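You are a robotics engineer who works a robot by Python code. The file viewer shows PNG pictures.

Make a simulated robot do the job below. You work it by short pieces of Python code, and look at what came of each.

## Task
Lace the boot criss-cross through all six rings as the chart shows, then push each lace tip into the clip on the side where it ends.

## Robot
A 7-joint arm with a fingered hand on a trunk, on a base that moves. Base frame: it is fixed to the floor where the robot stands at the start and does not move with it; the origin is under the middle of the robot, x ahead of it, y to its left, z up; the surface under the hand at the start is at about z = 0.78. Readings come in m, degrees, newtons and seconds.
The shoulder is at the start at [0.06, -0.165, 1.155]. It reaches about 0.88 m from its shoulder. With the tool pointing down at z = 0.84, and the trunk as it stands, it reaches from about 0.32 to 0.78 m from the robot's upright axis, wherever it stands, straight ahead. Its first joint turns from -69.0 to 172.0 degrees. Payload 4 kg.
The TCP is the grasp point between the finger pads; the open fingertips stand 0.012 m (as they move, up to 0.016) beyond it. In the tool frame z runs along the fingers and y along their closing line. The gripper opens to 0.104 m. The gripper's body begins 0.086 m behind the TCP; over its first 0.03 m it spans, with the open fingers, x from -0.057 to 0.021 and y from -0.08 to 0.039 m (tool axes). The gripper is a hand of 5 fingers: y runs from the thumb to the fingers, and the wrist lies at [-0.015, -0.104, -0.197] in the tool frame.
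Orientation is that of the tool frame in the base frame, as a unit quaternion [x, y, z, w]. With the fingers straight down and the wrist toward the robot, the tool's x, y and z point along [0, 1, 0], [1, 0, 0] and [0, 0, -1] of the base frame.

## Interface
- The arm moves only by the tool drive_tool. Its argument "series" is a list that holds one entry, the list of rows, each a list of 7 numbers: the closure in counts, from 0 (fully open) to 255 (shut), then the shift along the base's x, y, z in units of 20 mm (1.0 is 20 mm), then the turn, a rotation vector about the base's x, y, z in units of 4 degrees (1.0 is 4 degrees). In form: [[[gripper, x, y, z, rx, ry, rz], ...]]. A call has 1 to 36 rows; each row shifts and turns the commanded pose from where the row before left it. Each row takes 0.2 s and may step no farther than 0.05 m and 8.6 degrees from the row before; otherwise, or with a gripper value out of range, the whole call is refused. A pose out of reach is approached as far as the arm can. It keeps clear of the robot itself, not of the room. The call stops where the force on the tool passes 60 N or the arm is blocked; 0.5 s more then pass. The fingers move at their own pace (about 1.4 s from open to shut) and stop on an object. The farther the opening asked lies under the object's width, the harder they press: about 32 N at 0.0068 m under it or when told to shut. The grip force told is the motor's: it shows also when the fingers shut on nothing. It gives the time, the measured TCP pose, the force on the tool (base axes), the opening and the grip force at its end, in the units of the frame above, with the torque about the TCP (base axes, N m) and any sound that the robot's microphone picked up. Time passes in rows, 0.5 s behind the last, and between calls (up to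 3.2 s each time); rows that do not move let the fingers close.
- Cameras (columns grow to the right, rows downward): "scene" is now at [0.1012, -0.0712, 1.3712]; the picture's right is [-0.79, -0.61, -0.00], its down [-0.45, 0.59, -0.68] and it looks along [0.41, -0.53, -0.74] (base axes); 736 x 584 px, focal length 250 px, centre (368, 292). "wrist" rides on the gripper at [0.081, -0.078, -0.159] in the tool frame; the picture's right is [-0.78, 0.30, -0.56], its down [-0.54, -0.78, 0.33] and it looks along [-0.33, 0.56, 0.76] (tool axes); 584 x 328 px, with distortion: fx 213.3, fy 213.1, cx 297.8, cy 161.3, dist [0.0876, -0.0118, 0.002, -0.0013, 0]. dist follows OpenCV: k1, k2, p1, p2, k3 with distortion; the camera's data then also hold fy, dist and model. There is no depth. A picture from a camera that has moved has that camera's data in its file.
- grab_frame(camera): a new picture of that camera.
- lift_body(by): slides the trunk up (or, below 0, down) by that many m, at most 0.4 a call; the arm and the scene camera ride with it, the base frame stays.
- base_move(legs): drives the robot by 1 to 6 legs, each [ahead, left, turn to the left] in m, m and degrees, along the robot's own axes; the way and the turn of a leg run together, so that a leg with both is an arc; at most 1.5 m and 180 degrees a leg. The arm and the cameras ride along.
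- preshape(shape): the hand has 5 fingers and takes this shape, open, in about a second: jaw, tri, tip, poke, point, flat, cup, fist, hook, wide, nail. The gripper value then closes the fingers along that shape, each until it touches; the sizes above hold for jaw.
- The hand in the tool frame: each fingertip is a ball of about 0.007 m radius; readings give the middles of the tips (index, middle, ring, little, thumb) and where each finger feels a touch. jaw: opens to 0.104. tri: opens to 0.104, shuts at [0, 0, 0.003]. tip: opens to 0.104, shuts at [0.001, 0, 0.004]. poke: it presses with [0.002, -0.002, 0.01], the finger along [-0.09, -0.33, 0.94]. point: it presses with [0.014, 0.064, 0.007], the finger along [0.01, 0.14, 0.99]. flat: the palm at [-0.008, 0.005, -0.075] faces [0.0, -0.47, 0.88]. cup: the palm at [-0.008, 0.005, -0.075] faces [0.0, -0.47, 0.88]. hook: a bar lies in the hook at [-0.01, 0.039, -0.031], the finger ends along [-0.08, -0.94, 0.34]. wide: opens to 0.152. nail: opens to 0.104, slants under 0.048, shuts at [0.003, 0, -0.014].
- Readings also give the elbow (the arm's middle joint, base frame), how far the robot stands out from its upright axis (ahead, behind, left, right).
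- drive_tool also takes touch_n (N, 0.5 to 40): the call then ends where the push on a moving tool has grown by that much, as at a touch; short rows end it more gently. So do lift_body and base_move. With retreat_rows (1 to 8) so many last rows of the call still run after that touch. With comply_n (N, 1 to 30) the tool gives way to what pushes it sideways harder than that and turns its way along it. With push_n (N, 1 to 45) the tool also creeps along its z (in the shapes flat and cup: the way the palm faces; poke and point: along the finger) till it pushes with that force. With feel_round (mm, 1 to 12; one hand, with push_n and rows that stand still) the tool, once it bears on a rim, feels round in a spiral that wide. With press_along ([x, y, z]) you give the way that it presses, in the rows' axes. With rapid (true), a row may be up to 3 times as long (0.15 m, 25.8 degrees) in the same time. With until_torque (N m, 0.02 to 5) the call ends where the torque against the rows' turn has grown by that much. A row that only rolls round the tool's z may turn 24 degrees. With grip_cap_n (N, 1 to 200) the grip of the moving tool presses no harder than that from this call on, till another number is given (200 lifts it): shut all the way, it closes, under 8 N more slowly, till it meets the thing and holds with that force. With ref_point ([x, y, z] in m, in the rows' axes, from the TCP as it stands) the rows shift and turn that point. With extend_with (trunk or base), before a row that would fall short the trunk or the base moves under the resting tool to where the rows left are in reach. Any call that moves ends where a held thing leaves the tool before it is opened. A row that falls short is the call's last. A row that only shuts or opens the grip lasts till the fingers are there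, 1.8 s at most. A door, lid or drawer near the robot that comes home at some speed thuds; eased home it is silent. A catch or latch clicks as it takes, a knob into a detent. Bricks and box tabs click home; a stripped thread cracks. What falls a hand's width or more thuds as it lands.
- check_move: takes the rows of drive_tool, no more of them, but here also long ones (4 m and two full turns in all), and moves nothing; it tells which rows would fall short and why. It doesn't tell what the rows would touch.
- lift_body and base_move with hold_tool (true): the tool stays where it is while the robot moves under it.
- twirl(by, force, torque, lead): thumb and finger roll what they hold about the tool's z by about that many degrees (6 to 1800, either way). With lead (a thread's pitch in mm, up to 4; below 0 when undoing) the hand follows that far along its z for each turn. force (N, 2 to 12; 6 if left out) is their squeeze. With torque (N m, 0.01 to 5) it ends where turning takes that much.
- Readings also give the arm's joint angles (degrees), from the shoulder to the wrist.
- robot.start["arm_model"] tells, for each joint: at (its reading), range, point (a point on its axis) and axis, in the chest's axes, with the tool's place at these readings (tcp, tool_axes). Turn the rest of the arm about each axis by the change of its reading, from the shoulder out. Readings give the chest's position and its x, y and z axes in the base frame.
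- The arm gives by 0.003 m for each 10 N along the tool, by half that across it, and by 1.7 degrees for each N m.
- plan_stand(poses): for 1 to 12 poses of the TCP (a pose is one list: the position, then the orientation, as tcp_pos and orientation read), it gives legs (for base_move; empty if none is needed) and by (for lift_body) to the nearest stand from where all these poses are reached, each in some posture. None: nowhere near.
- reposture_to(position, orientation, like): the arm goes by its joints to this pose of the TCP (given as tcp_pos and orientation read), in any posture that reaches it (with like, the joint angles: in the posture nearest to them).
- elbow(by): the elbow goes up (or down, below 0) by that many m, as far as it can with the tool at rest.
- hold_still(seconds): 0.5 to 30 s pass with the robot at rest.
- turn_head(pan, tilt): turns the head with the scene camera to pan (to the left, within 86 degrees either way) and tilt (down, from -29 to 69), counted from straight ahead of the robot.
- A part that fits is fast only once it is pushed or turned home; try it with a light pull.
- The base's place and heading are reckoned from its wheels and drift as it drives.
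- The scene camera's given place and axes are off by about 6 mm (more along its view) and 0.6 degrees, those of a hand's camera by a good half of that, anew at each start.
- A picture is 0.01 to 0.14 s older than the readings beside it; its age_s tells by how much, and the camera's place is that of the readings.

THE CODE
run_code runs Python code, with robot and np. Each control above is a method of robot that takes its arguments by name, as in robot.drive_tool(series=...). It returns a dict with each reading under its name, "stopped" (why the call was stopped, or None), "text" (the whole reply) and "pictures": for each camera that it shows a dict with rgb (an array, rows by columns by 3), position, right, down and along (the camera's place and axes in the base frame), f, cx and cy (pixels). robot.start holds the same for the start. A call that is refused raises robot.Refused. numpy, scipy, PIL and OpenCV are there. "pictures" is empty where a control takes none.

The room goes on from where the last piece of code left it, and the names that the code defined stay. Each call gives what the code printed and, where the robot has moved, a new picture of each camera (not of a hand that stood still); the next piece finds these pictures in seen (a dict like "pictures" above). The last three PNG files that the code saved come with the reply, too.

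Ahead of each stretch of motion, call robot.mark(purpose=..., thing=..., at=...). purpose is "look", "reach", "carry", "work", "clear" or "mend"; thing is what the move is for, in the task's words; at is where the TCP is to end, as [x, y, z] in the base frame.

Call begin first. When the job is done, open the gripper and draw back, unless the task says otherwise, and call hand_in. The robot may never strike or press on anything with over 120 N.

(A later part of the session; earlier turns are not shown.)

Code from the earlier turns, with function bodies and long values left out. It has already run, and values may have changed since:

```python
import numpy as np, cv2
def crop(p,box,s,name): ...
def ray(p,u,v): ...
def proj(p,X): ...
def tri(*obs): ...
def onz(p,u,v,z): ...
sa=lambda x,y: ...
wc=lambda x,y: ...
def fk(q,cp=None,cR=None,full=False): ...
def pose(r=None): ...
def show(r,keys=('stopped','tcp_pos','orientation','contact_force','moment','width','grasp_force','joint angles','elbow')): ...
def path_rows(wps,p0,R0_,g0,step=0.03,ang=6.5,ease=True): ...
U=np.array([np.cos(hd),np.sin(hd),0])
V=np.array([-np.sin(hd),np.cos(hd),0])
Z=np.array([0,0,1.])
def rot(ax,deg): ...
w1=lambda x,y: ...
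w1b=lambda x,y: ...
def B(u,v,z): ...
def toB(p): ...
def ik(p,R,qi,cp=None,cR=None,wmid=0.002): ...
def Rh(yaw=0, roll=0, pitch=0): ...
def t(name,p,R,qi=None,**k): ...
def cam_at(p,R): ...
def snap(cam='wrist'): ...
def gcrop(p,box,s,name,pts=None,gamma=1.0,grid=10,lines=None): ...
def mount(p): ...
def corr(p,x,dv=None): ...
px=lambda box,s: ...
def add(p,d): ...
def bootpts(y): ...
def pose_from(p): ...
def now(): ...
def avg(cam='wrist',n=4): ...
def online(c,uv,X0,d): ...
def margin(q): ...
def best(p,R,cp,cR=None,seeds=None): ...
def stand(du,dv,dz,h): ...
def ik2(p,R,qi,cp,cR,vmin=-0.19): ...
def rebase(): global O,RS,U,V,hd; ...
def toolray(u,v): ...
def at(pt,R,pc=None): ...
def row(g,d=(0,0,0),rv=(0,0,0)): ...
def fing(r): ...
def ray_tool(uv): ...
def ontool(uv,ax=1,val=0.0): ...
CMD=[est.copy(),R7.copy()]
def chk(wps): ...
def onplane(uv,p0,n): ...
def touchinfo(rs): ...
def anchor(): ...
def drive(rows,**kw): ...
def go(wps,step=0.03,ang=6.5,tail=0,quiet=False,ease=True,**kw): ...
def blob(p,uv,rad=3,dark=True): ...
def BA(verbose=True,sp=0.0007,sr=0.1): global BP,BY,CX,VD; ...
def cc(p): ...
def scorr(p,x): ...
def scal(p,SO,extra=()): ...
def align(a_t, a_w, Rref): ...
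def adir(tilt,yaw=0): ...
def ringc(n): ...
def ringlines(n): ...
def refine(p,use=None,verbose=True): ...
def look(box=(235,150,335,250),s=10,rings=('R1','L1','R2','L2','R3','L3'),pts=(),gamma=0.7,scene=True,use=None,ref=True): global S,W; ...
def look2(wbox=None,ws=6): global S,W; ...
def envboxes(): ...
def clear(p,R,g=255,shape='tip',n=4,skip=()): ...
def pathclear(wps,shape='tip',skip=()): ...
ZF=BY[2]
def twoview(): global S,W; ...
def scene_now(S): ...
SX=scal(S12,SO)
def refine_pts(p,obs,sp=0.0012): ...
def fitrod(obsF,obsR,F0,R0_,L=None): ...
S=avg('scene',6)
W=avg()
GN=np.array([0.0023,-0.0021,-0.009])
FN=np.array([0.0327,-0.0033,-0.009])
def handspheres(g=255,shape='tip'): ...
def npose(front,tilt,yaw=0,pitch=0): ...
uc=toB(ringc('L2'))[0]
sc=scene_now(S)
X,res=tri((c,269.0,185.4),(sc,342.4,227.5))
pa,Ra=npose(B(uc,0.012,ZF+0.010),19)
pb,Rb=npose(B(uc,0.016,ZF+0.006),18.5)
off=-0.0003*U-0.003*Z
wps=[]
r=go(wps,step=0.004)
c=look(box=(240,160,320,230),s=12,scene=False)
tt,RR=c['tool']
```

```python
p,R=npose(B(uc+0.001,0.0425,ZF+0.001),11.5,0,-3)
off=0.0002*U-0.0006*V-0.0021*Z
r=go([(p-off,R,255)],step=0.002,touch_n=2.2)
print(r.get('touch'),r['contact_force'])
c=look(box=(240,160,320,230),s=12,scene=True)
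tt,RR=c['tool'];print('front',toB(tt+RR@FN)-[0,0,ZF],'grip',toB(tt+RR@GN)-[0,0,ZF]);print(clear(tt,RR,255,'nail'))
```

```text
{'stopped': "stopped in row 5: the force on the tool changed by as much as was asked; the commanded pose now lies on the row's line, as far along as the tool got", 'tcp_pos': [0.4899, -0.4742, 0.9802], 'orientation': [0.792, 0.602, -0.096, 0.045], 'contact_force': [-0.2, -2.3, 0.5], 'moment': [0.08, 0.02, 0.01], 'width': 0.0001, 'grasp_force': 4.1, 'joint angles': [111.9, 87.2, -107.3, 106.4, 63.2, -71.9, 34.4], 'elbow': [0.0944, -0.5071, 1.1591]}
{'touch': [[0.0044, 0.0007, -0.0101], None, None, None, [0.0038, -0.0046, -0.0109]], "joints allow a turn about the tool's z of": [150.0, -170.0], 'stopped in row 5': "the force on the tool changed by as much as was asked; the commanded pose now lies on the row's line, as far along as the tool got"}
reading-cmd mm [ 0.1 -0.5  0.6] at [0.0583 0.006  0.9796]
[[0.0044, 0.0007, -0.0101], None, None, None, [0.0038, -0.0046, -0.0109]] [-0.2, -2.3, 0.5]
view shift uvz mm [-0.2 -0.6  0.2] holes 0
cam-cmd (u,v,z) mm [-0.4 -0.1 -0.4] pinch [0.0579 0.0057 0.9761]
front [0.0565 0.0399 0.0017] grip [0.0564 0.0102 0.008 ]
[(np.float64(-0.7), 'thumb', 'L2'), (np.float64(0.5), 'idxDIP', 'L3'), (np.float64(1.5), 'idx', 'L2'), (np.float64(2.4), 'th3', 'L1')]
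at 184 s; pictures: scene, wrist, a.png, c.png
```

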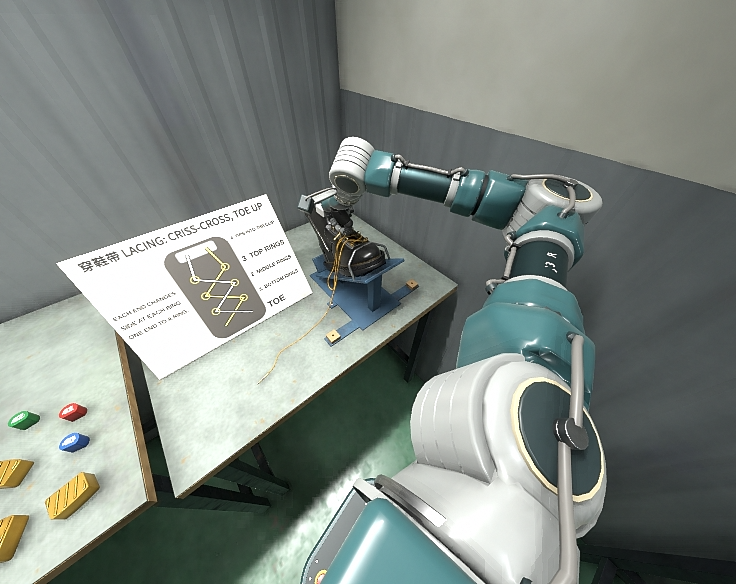

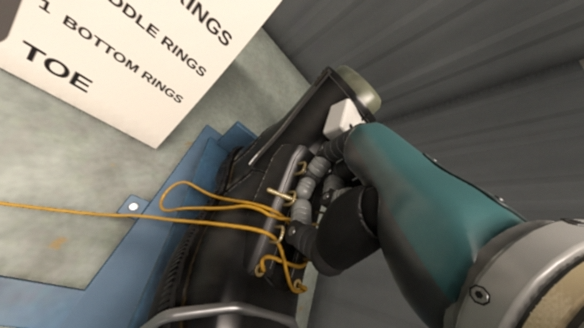

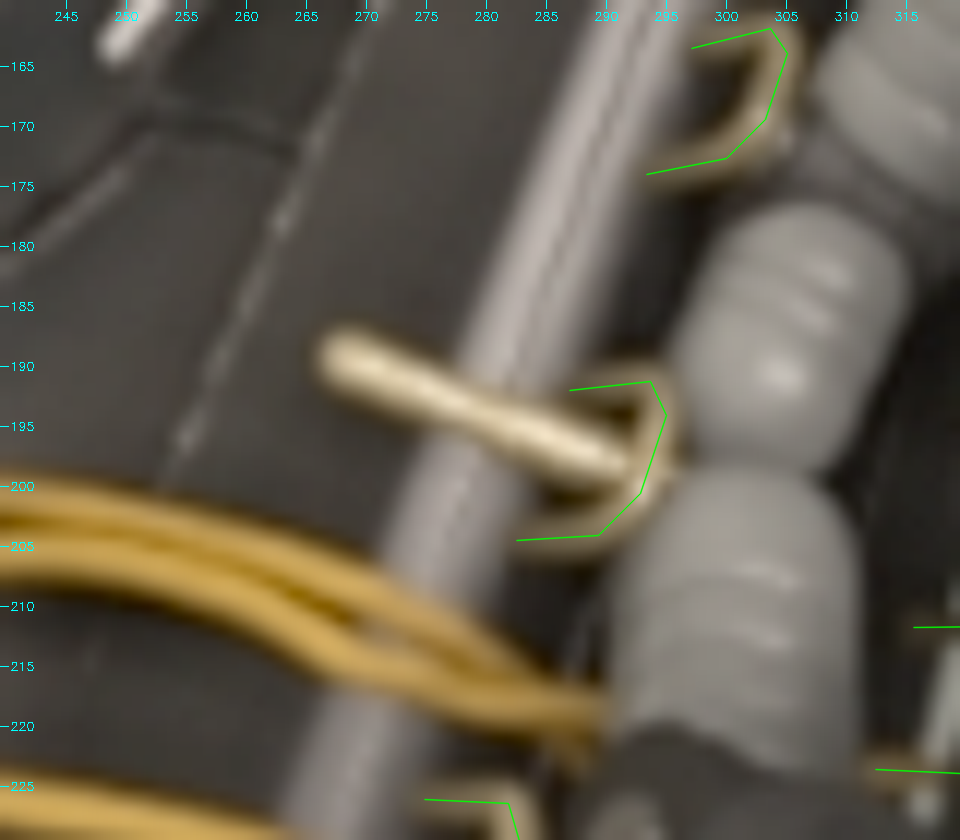

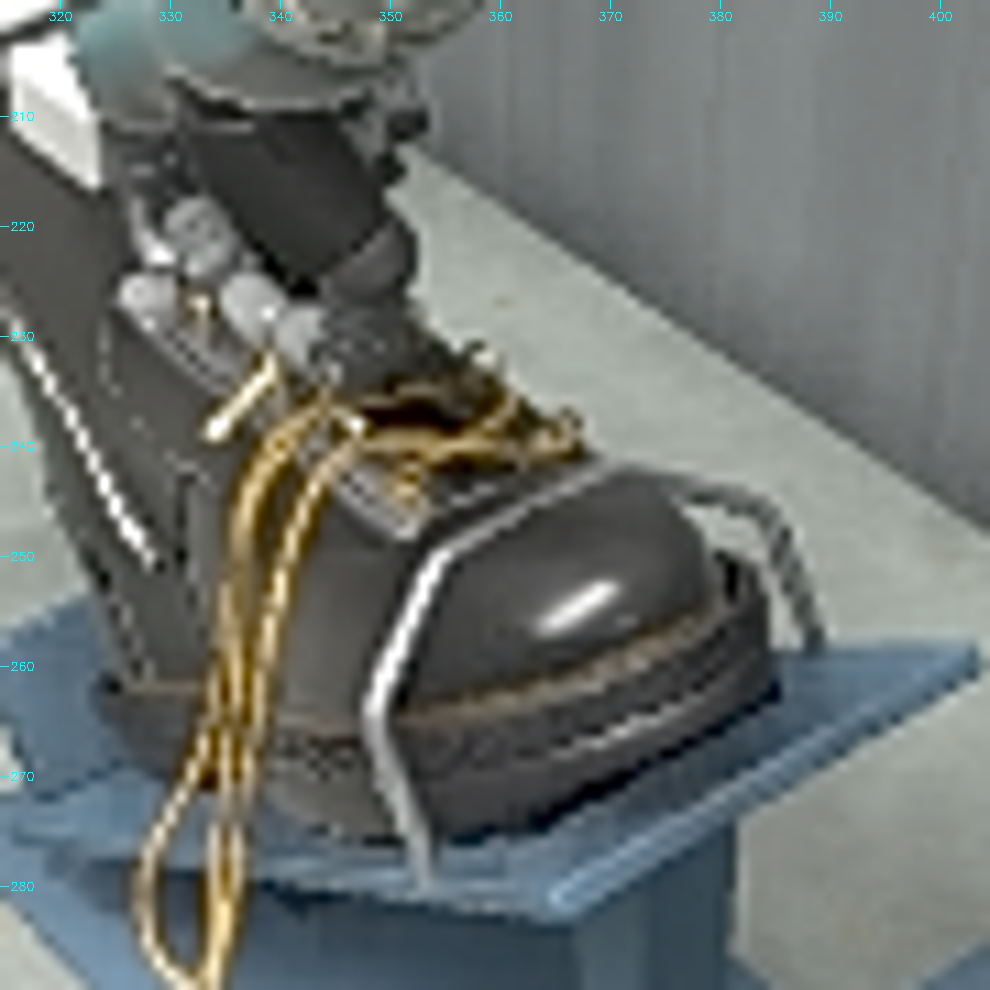

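```python
Rc=CMD[1].copy();cur=CMD[0]+Rc@GN
Rg=Rh(0,-4,0)
pa=at(B(uc,0.036,ZF+0.020),Rg,GN)
robot.mark(purpose='reach',thing='left lace tip, outside middle left ring',at=list(map(float,pa)))
drive([[236]+list(-0.0008*V/0.02)+[0,0,0],[236,0,0,0,0,0,0]])
wps=[(at(B(uc,0.006,ZF+0.020),Rc,GN),Rc,234),(at(B(uc,0.020,ZF+0.024),Rh(0,-8,0),GN),Rh(0,-8,0),230),(pa,Rg,230)]
print(pathclear(wps,'nail'))
r=go(wps,step=0.011)
c=look(box=(250,160,330,240),s=12,scene=True)
tt,RR=c['tool'];print('grip',toB(tt+RR@GN)-[0,0,ZF])
```

```text
[(8.8, 'idx', 'L2', 1, 4), (8.8, 'idxPIP', 'clip', 0, 4), (9.9, 'idx', 'L2', 2, 4)]
{'stopped': None, 'tcp_pos': [0.4954, -0.4483, 0.9909], 'orientation': [0.78, 0.625, -0.028, 0.021], 'contact_force': [-0.2, 0.1, 0.8], 'moment': [-0.01, -0.03, -0.02], 'width': 0.0087, 'grasp_force': 0.0, 'joint angles': [111.7, 89.2, -105.2, 107.9, 68.9, -66.7, 33.6], 'elbow': [0.0864, -0.5039, 1.1551]}
{"joints allow a turn about the tool's z of": [150.0, -180.0]}
reading-cmd mm [ 0.2 -1.2  0. ] at [0.0577 0.0331 0.9909]
view shift uvz mm [-0.4 -0.6  0.3] holes 0
cam-cmd (u,v,z) mm [ 0.1  0.6 -0.4] pinch [0.0579 0.0339 0.9873]
grip [0.0556 0.0366 0.0196]
at 187 s; pictures: scene, wrist, a.png, c.png
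```

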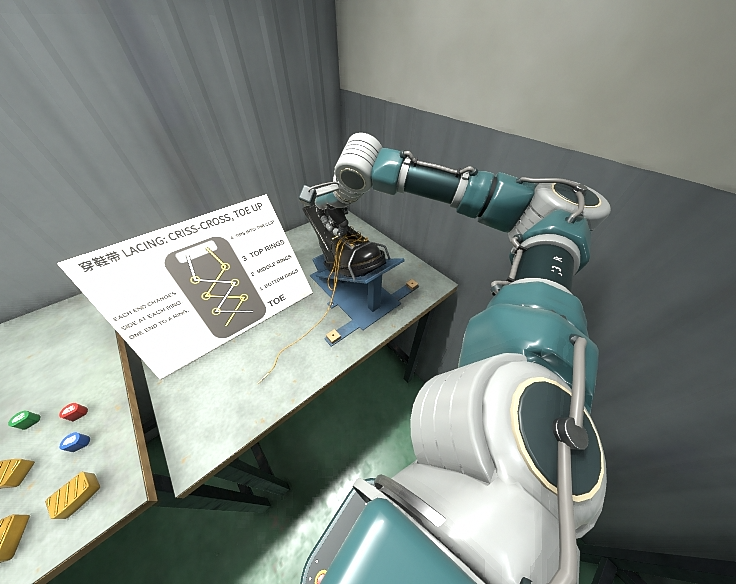

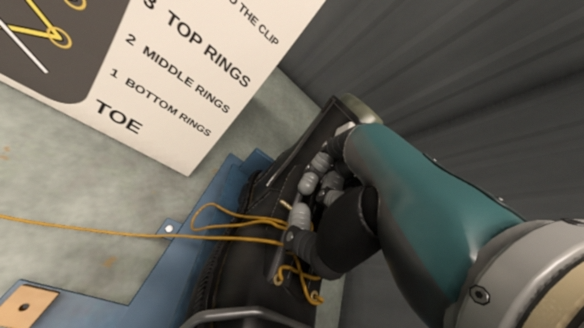

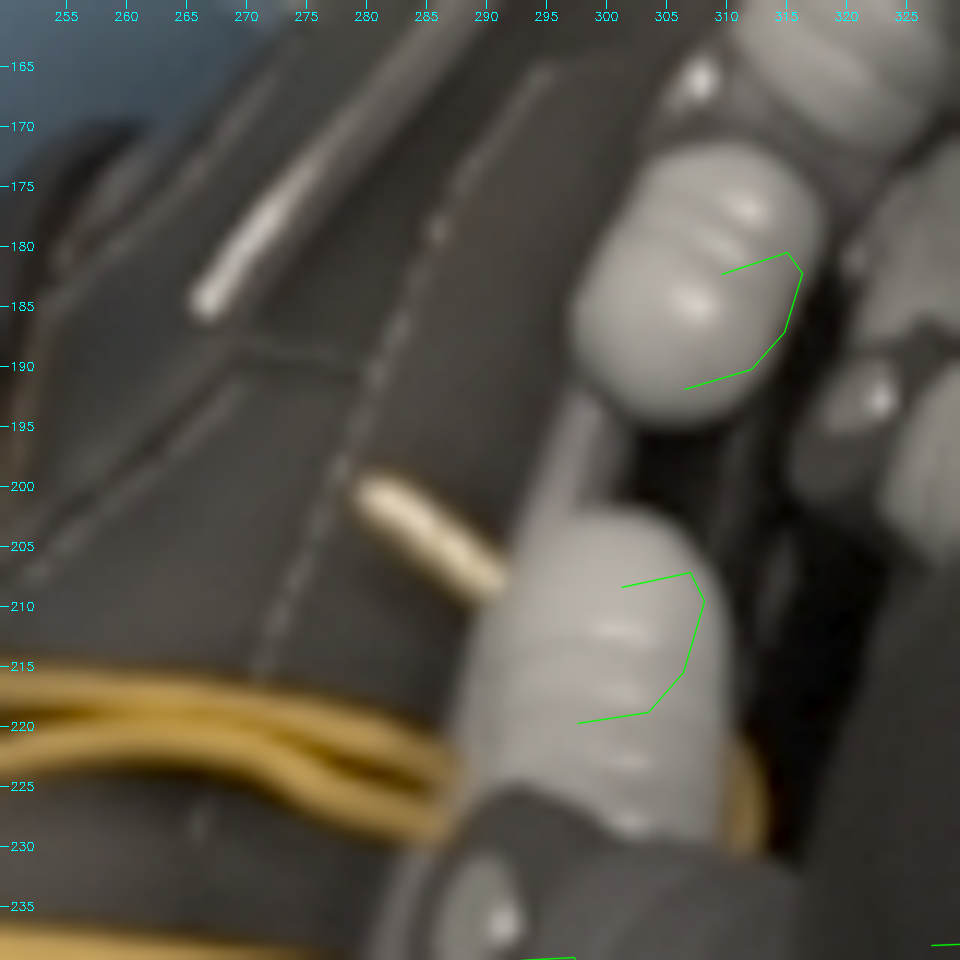

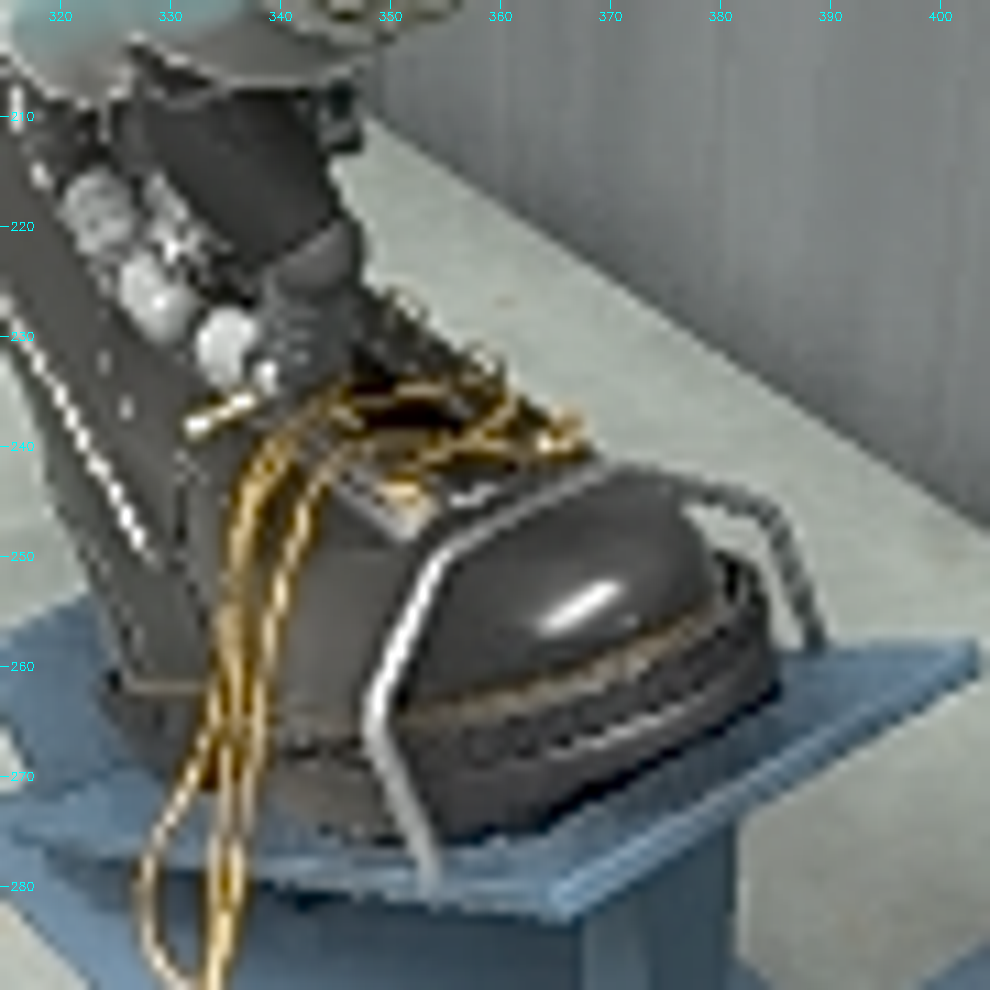

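```python
sc=scene_now(S)
for z in (0.004,0.002,0,-0.002):
    print(z,toB(onz(c,279.4,200.0,ZF+z)),toB(onz(c,290,207.5,ZF+z)),'scene',toB(onz(sc,331.8,238.5,ZF+z)))
print('slack',toB(onz(c,284,222.5,ZF+0.0015)),toB(onz(c,276,220.0,ZF-0.001)),toB(onz(c,284,227.5,ZF+0.0015)))
for v,ro,pi in ((0.032,-6,0),(0.033,-6,-5),(0.034,-6,-6),(0.032,-12,-4)):
    R=Rh(-6,ro,pi);print(v,ro,pi,[(float(a),b,c_) for a,b,c_ in clear(at(B(0.0575,v,ZF+0.002),R,GN),R,232,'nail',5)])
```

```text
0.004 [0.0547 0.0468 0.9837] [0.0541 0.0342 0.9837] scene [0.0526 0.0442 0.9837]
0.002 [0.0556 0.0458 0.9817] [0.055  0.033  0.9817] scene [0.055  0.0428 0.9817]
0 [0.0566 0.0448 0.9797] [0.0559 0.0318 0.9797] scene [0.0574 0.0414 0.9797]
-0.002 [0.0575 0.0438 0.9777] [0.0568 0.0307 0.9777] scene [0.0599 0.04   0.9777]
slack [0.0405 0.0334 0.9812] [0.0397 0.0403 0.9787] [0.0367 0.0317 0.9812]
0.032 -6 0 [(0.4, 'idx', 'flapL'), (1.6, 'thumb', 'flapL'), (2.0, 'idx2', 'flapL'), (2.1, 'idxDIP', 'L3'), (3.5, 'idx3', 'L3')]
0.033 -6 -5 [(-0.2, 'idx', 'flapL'), (0.6, 'idx2', 'flapL'), (2.3, 'idxDIP', 'flapL'), (2.6, 'idx3', 'L3'), (2.8, 'idxDIP', 'L3')]
0.034 -6 -6 [(0.1, 'idx', 'flapL'), (0.6, 'idx2', 'flapL'), (2.0, 'idxDIP', 'flapL'), (3.2, 'idx3', 'L3'), (3.3, 'midPIP', 'L3')]
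0.032 -12 -4 [(-0.4, 'idx', 'flapL'), (0.6, 'idx2', 'flapL'), (2.5, 'idxDIP', 'flapL'), (2.5, 'thumb', 'flapL'), (2.7, 'idxDIP', 'L3')]
at 187 s; pictures: none, as the robot has not moved
```

```python
Rg=Rh(-2,-4,-3)
pg=at(B(0.0553,0.0352,ZF+0.0015),Rg,GN)
robot.mark(purpose='reach',thing='left lace tip, outside middle left ring',at=list(map(float,pg)))
r=go([(at(B(0.0553,0.0354,ZF+0.010),Rg,GN),Rg,231),(pg,Rg,231)],step=0.005,touch_n=2.5)
print(r.get('touch'))
c=look(box=(260,160,340,240),s=12,scene=False)
tt,RR=c['tool'];print('grip',toB(tt+RR@GN)-[0,0,ZF])
```

```text
{'stopped': None, 'tcp_pos': [0.4959, -0.4498, 0.9729], 'orientation': [0.79, 0.611, -0.043, -0.001], 'contact_force': [-0.8, 0.2, 0.6], 'moment': [0.04, 0.0, -0.01], 'width': 0.0087, 'grasp_force': 0.0, 'joint angles': [109.9, 87.7, -106.0, 106.1, 69.4, -67.1, 35.4], 'elbow': [0.0923, -0.5039, 1.1605]}
{"joints allow a turn about the tool's z of": [160.0, -180.0]}
reading-cmd mm [ 1.7 -2.   0.6] at [0.0568 0.0322 0.9723]
None
view shift uvz mm [-0.4  0.  -0.1] holes 0
cam-cmd (u,v,z) mm [0.3 0.1 0.5] pinch [0.0572 0.0325 0.9697]
grip [0.0556 0.0353 0.002 ]
at 189 s; pictures: scene, wrist, a.png
```

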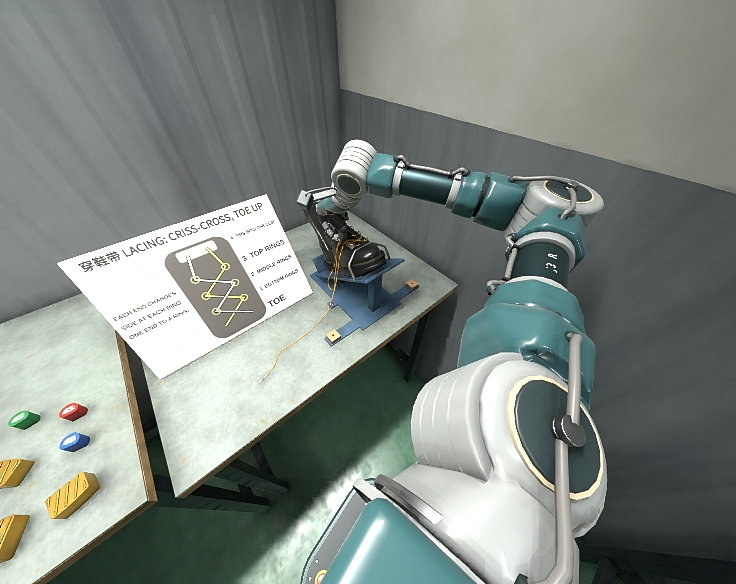

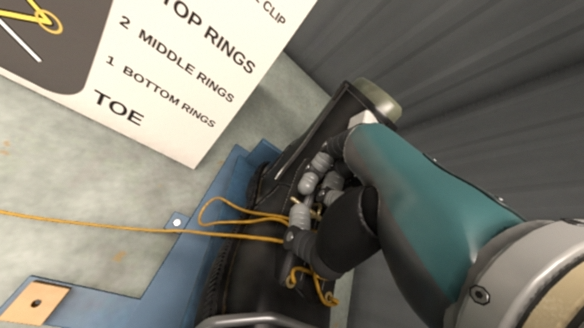

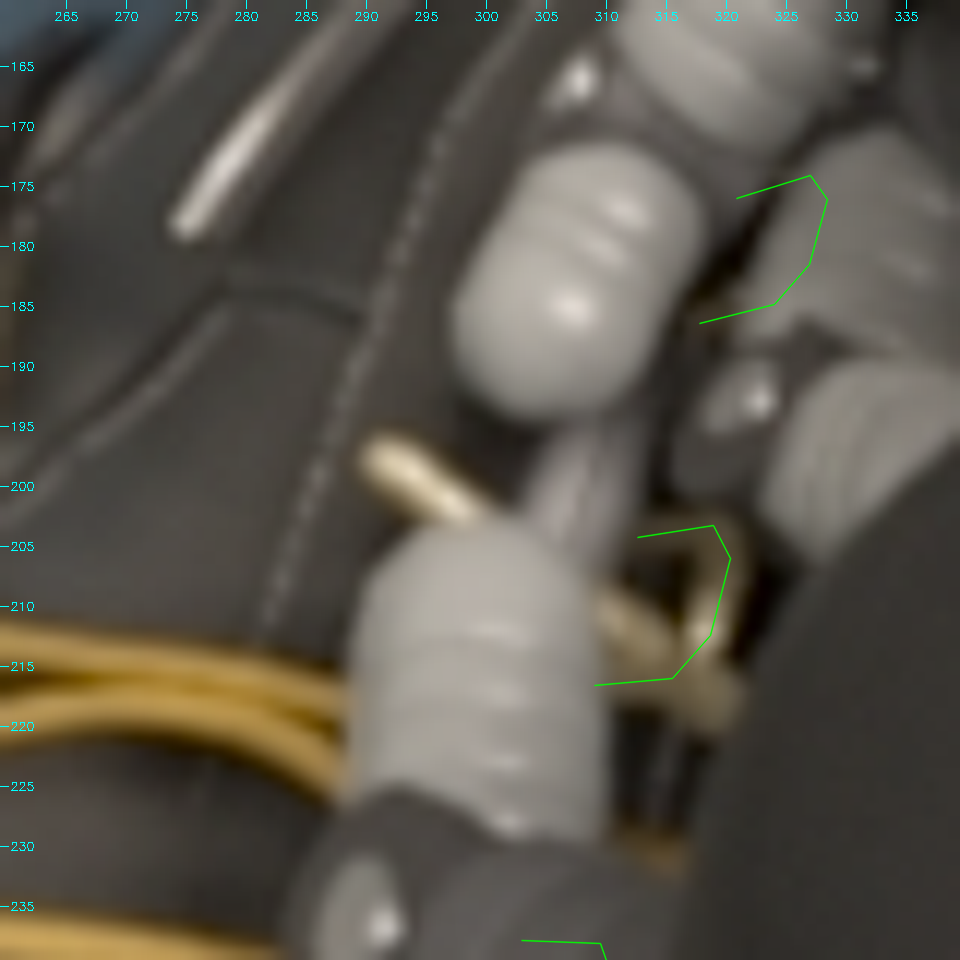

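```python
r=drive([[231,0,0,-0.06,0,0,0],[255,0,0,0,0,0,0],[255,0,0,0,0,0,0]],grip_cap_n=5)
ft=np.array(r['fingertips']);gap=np.linalg.norm(ft[0]-ft[4]);print(r.get('touch'),ft[0],ft[4],gap,r['contact_force'])
cur=CMD[0]+CMD[1]@GN
R1_=Rh(0,0,0);R2_=Rh(0,8,0)
wps=[(at(cur+0.010*V+0.0025*Z,Rg,GN),Rg,255),(at(cur+0.026*V+0.008*Z,R1_,GN),R1_,255),(at(cur+0.05*V+0.028*Z,R2_,GN),R2_,255)]
if gap>0.013:
    robot.mark(purpose='work',thing='left lace end, pull through middle left ring',at=list(map(float,wps[-1][0])))
    r=go(wps,step=0.01)
    print(r.get('touch'),r['fingertips'][0],r['fingertips'][4])
c=look(box=(255,160,375,280),s=8)
```

```text
[[0.0019, -0.0002, -0.0102], None, None, None, [0.0026, -0.0025, -0.0101]] [ 0.0051  0.0043 -0.0144] [ 0.0032 -0.009  -0.0159] 0.013518505834595775 [0.3, 0.3, -0.2]
{'stopped': None, 'tcp_pos': [0.507, -0.3987, 1.0002], 'orientation': [0.779, 0.623, 0.056, -0.046], 'contact_force': [0.0, -0.2, 0.5], 'moment': [-0.03, 0.02, 0.01], 'width': 0.0003, 'grasp_force': 4.7, 'joint angles': [110.0, 88.3, -102.8, 108.4, 77.5, -61.8, 38.5], 'elbow': [0.0898, -0.5044, 1.1568]}
{'touch': [[0.0027, -0.0012, -0.0087], None, None, None, [0.0017, -0.0028, -0.0104]], "joints allow a turn about the tool's z of": [160.0, -180.0]}
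reading-cmd mm [ 0.9 -1.5  1.5] at [0.0574 0.0842 0.9987]
[[0.0027, -0.0012, -0.0087], None, None, None, [0.0017, -0.0028, -0.0104]] [0.0042, 0.0048, -0.0138] [0.0032, -0.009, -0.0159]
view shift uvz mm [-1.5  0.5 -0.9] holes 0
cam-cmd (u,v,z) mm [0.5 0.2 1.4] pinch [0.0581 0.0852 0.9972]
at 192 s; pictures: scene, wrist, a.png, c.png
```

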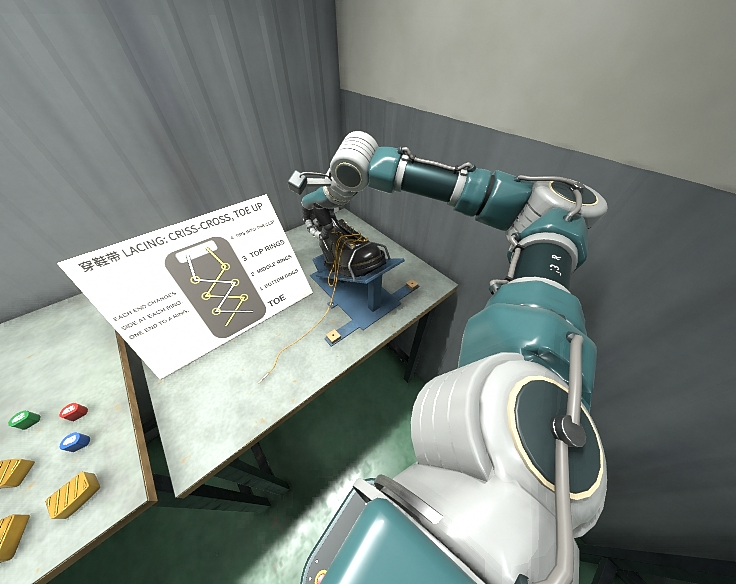

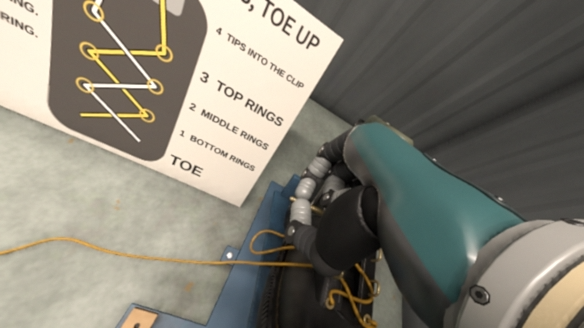

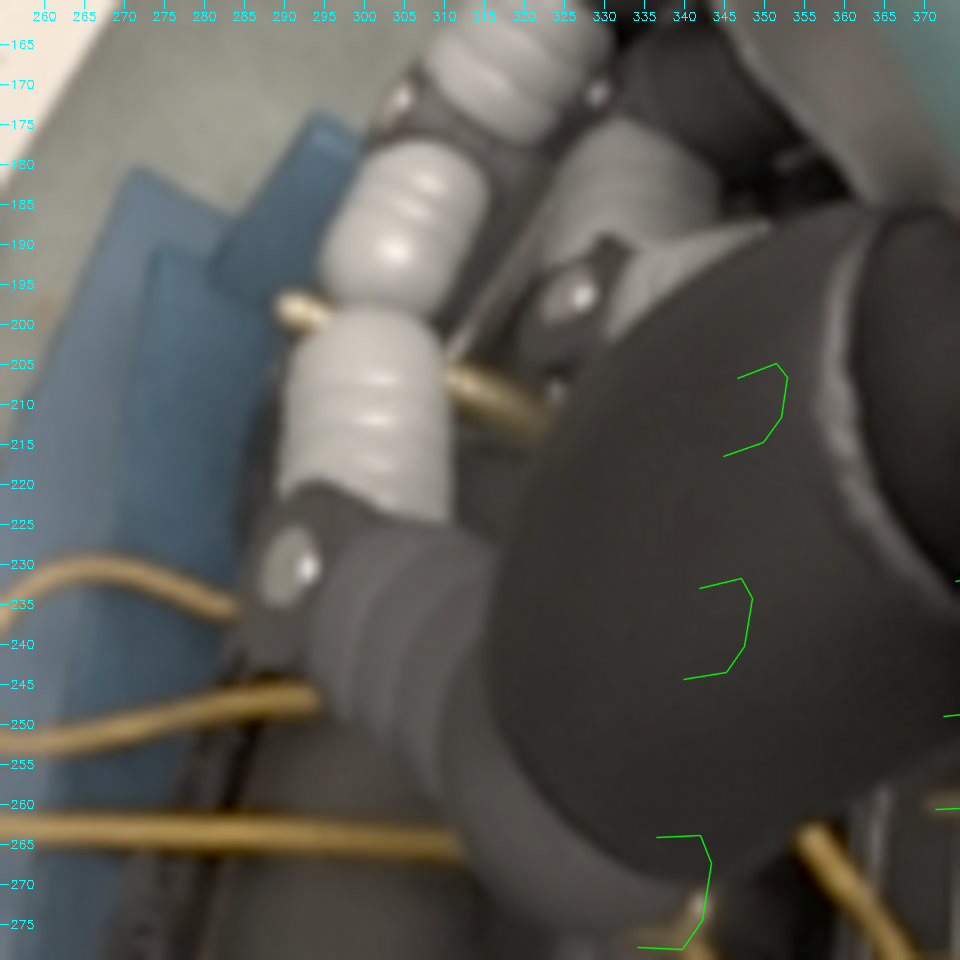

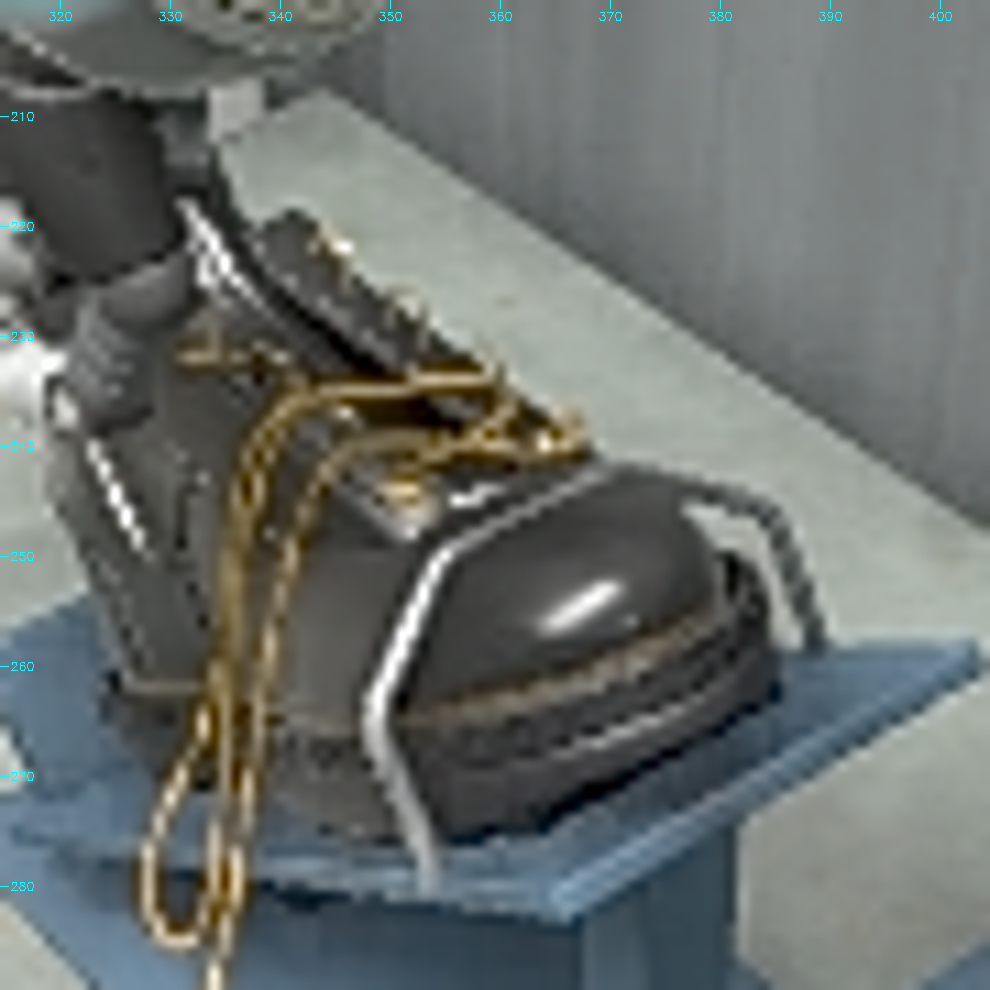

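```python
Ra=Rh(2,4,4);Rb=Rh(4,-4,6)
wps=[(at(B(0.05,0.20,0.995),Ra,GN),Ra,255),(at(B(0.038,0.325,0.94),Rb,GN),Rb,255)]
print(pathclear(wps,'nail'))
robot.mark(purpose='work',thing='left lace end, pull through middle left ring',at=list(map(float,wps[-1][0])))
r=go(wps,step=0.02)
print(r.get('touch'),r['fingertips'][0],r['fingertips'][4])
S=avg('scene',6);W=avg()
gcrop(S,(315,200,405,290),11,'c.png',gamma=0.7)
gcrop(W,(255,170,335,240),12,'a.png',gamma=0.7,grid=5)
```

```text
[(39.0, 'lPIP', 'clip', 0, 17), (48.3, 'lPIP', 'clip', 1, 17), (59.7, 'lPIP', 'clip', 2, 17)]
{'stopped': None, 'tcp_pos': [0.5408, -0.162, 0.9332], 'orientation': [0.755, 0.653, 0.01, 0.062], 'contact_force': [-0.3, -0.5, -0.1], 'moment': [0.01, -0.01, 0.01], 'width': 0.0003, 'grasp_force': 5.5, 'joint angles': [101.6, 52.7, -109.8, 121.7, 45.7, -74.3, 86.3], 'elbow': [0.2777, -0.4253, 1.1885]}
{'touch': [[0.0024, -0.0005, -0.009], None, None, None, [0.0028, -0.0028, -0.0085]], "joints allow a turn about the tool's z of": [100.0, -230.0]}
reading-cmd mm [-1.6 -0.7  1.7] at [0.0412 0.3223 0.9315]
[[0.0024, -0.0005, -0.009], None, None, None, [0.0028, -0.0028, -0.0085]] [0.0042, 0.0048, -0.0138] [0.0032, -0.009, -0.0159]
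at 196 s; pictures: scene, wrist, c.png, a.png
```

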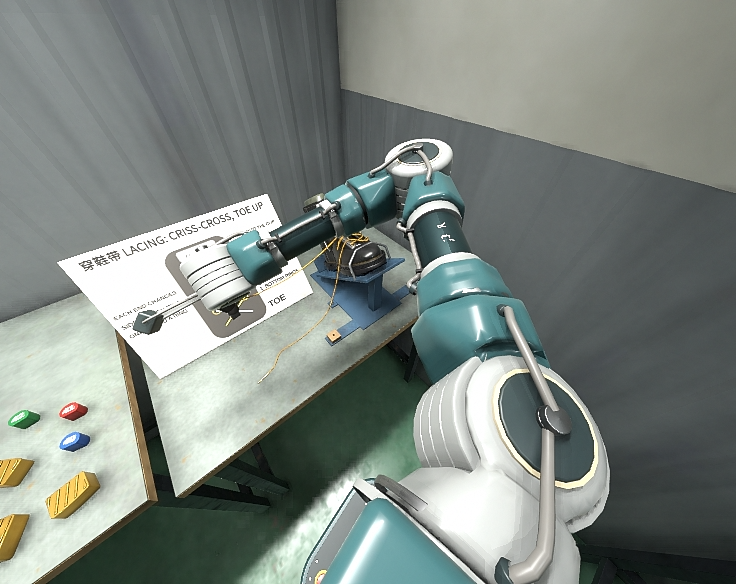

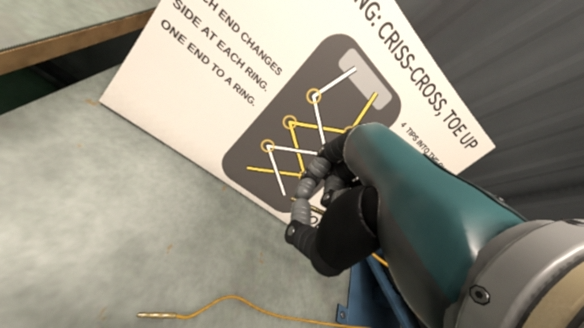

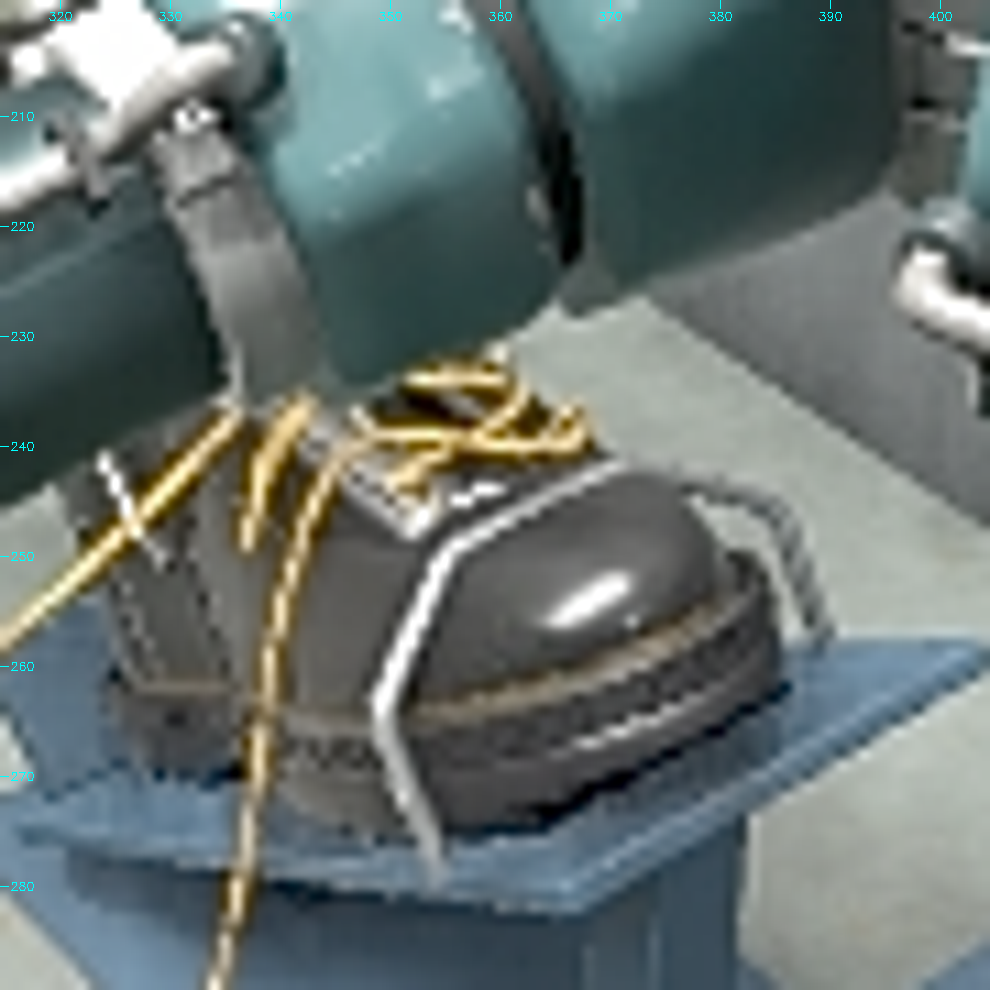

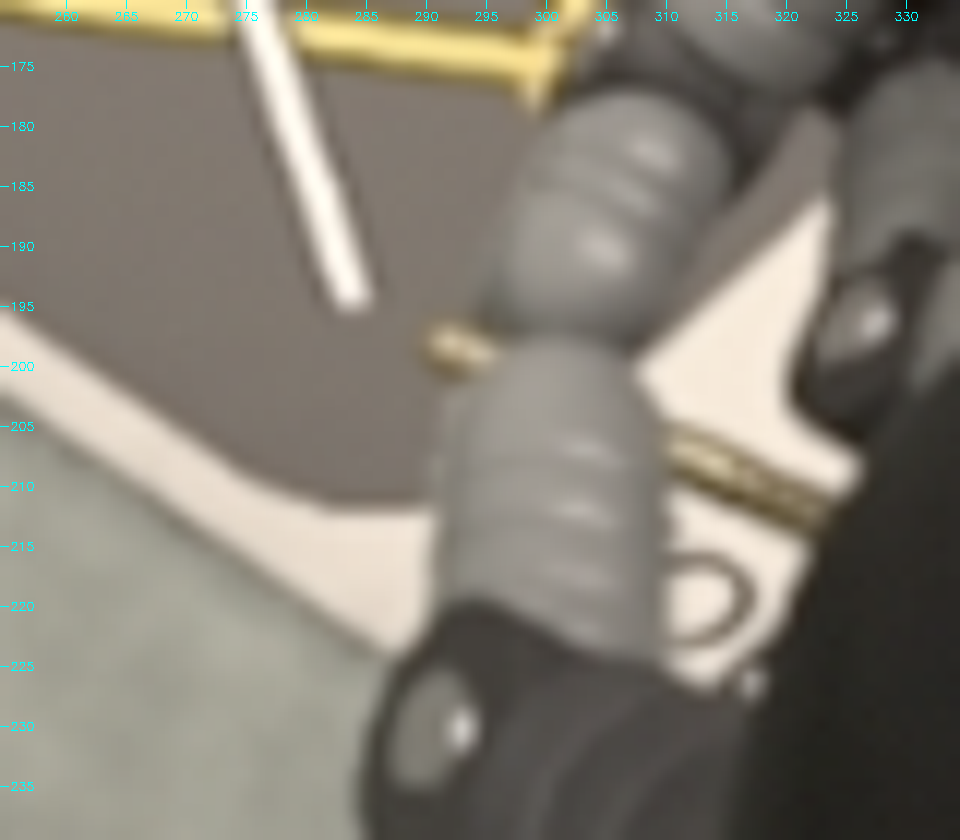

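```python
Rb=Rh(4,-8,6)
wps=[(at(B(0.028,0.368,0.875),Rb,GN),Rb,255)]
print(pathclear(wps,'nail'),np.linalg.norm(B(0.028,0.368,0.875)-B(0.0555,0.024,0.982)))
robot.mark(purpose='work',thing='left lace end, pull through middle left ring',at=list(map(float,wps[-1][0])))
r=go(wps,step=0.012)
print(r.get('touch'),r['fingertips'][0],r['fingertips'][4])
S=avg('scene',6);W=avg()
gcrop(S,(315,200,405,290),11,'c.png',gamma=0.7)
gcrop(W,(255,170,335,240),12,'a.png',gamma=0.7,grid=5)
```

```text
[(64.6, 'idxPIP', 'card', 5, 6), (68.0, 'idxPIP', 'card', 4, 6), (71.5, 'idxPIP', 'card', 3, 6)] 0.3613049266201611
{'stopped': None, 'tcp_pos': [0.5418, -0.1179, 0.8672], 'orientation': [0.753, 0.653, -0.019, 0.084], 'contact_force': [-0.4, -0.2, -0.6], 'moment': [-0.01, 0.0, 0.06], 'width': 0.0003, 'grasp_force': 3.4, 'joint angles': [94.2, 41.2, -112.9, 117.1, 38.8, -78.5, 94.2], 'elbow': [0.3291, -0.3745, 1.1622]}
{'touch': [[0.0012, -0.0001, -0.0086], None, None, None, [0.0015, -0.0033, -0.0089]], "joints allow a turn about the tool's z of": [90.0, -60.0]}
reading-cmd mm [-0.2 -0.2  0.5] at [0.0313 0.3647 0.8667]
[[0.0012, -0.0001, -0.0086], None, None, None, [0.0015, -0.0033, -0.0089]] [0.0042, 0.0048, -0.0138] [0.0025, -0.0084, -0.0152]
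at 198 s; pictures: scene, wrist, c.png, a.png
```

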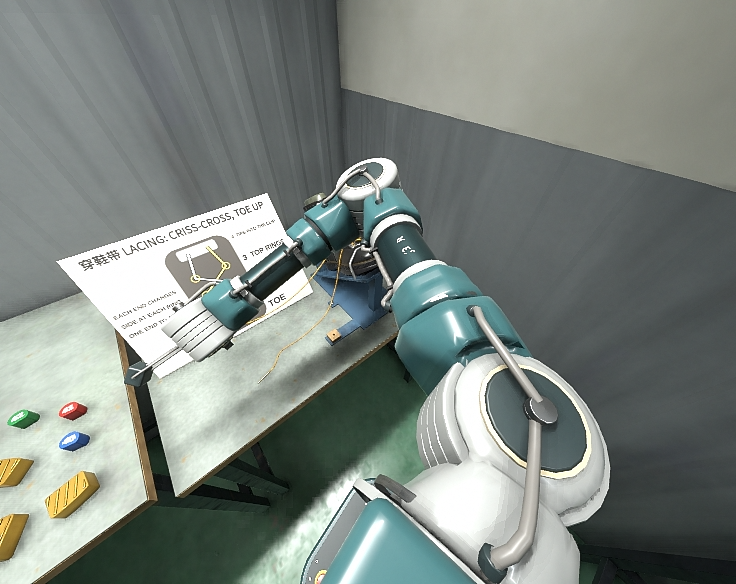

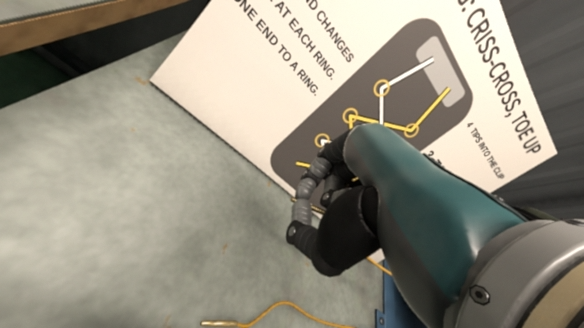

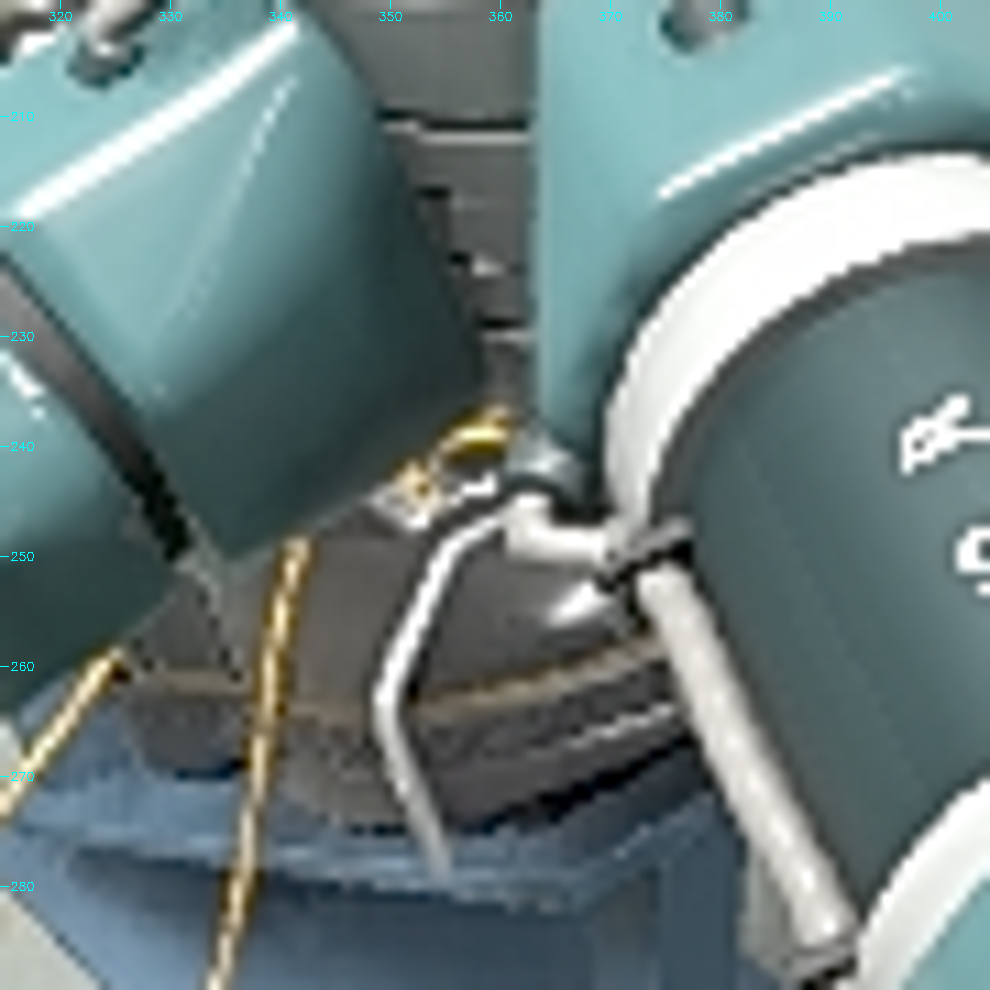

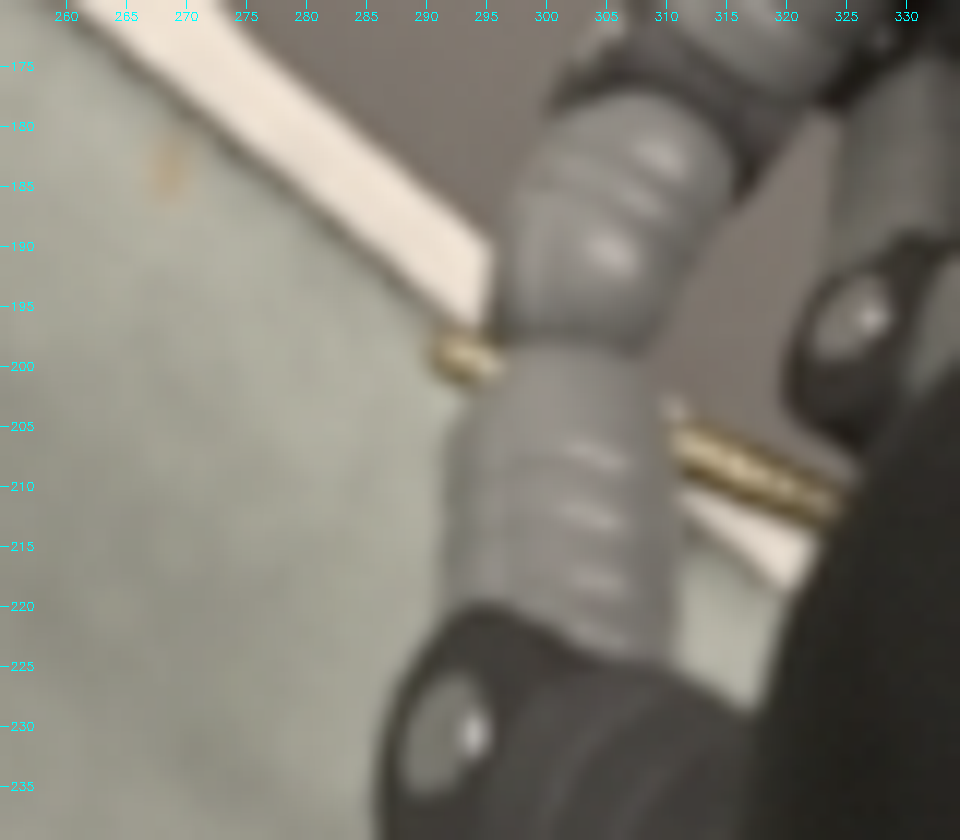

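```python
sc=scorr(S,SX);c=cc(W);tt,RR=c['tool']
a=B(0.055,0.031,ZF+0.0015);b=tt+RR@(GN-np.array([0.025,0,0]))
def cat(sag): 
    f=np.linspace(0,1,30)[:,None];return a+(b-a)*f-4*sag*f*(1-f)*Z
gcrop(S,(220,220,360,360),7,'c.png',gamma=0.9,lines=[proj(sc,cat(s_)) for s_ in (0,0.02,0.04,0.06)])
gcrop(W,(340,230,420,300),10,'a.png',gamma=0.9,lines=[proj(c,cat(s_)) for s_ in (0,0.02,0.04,0.06)])
```

```text
at 198 s; pictures: c.png, a.png
```

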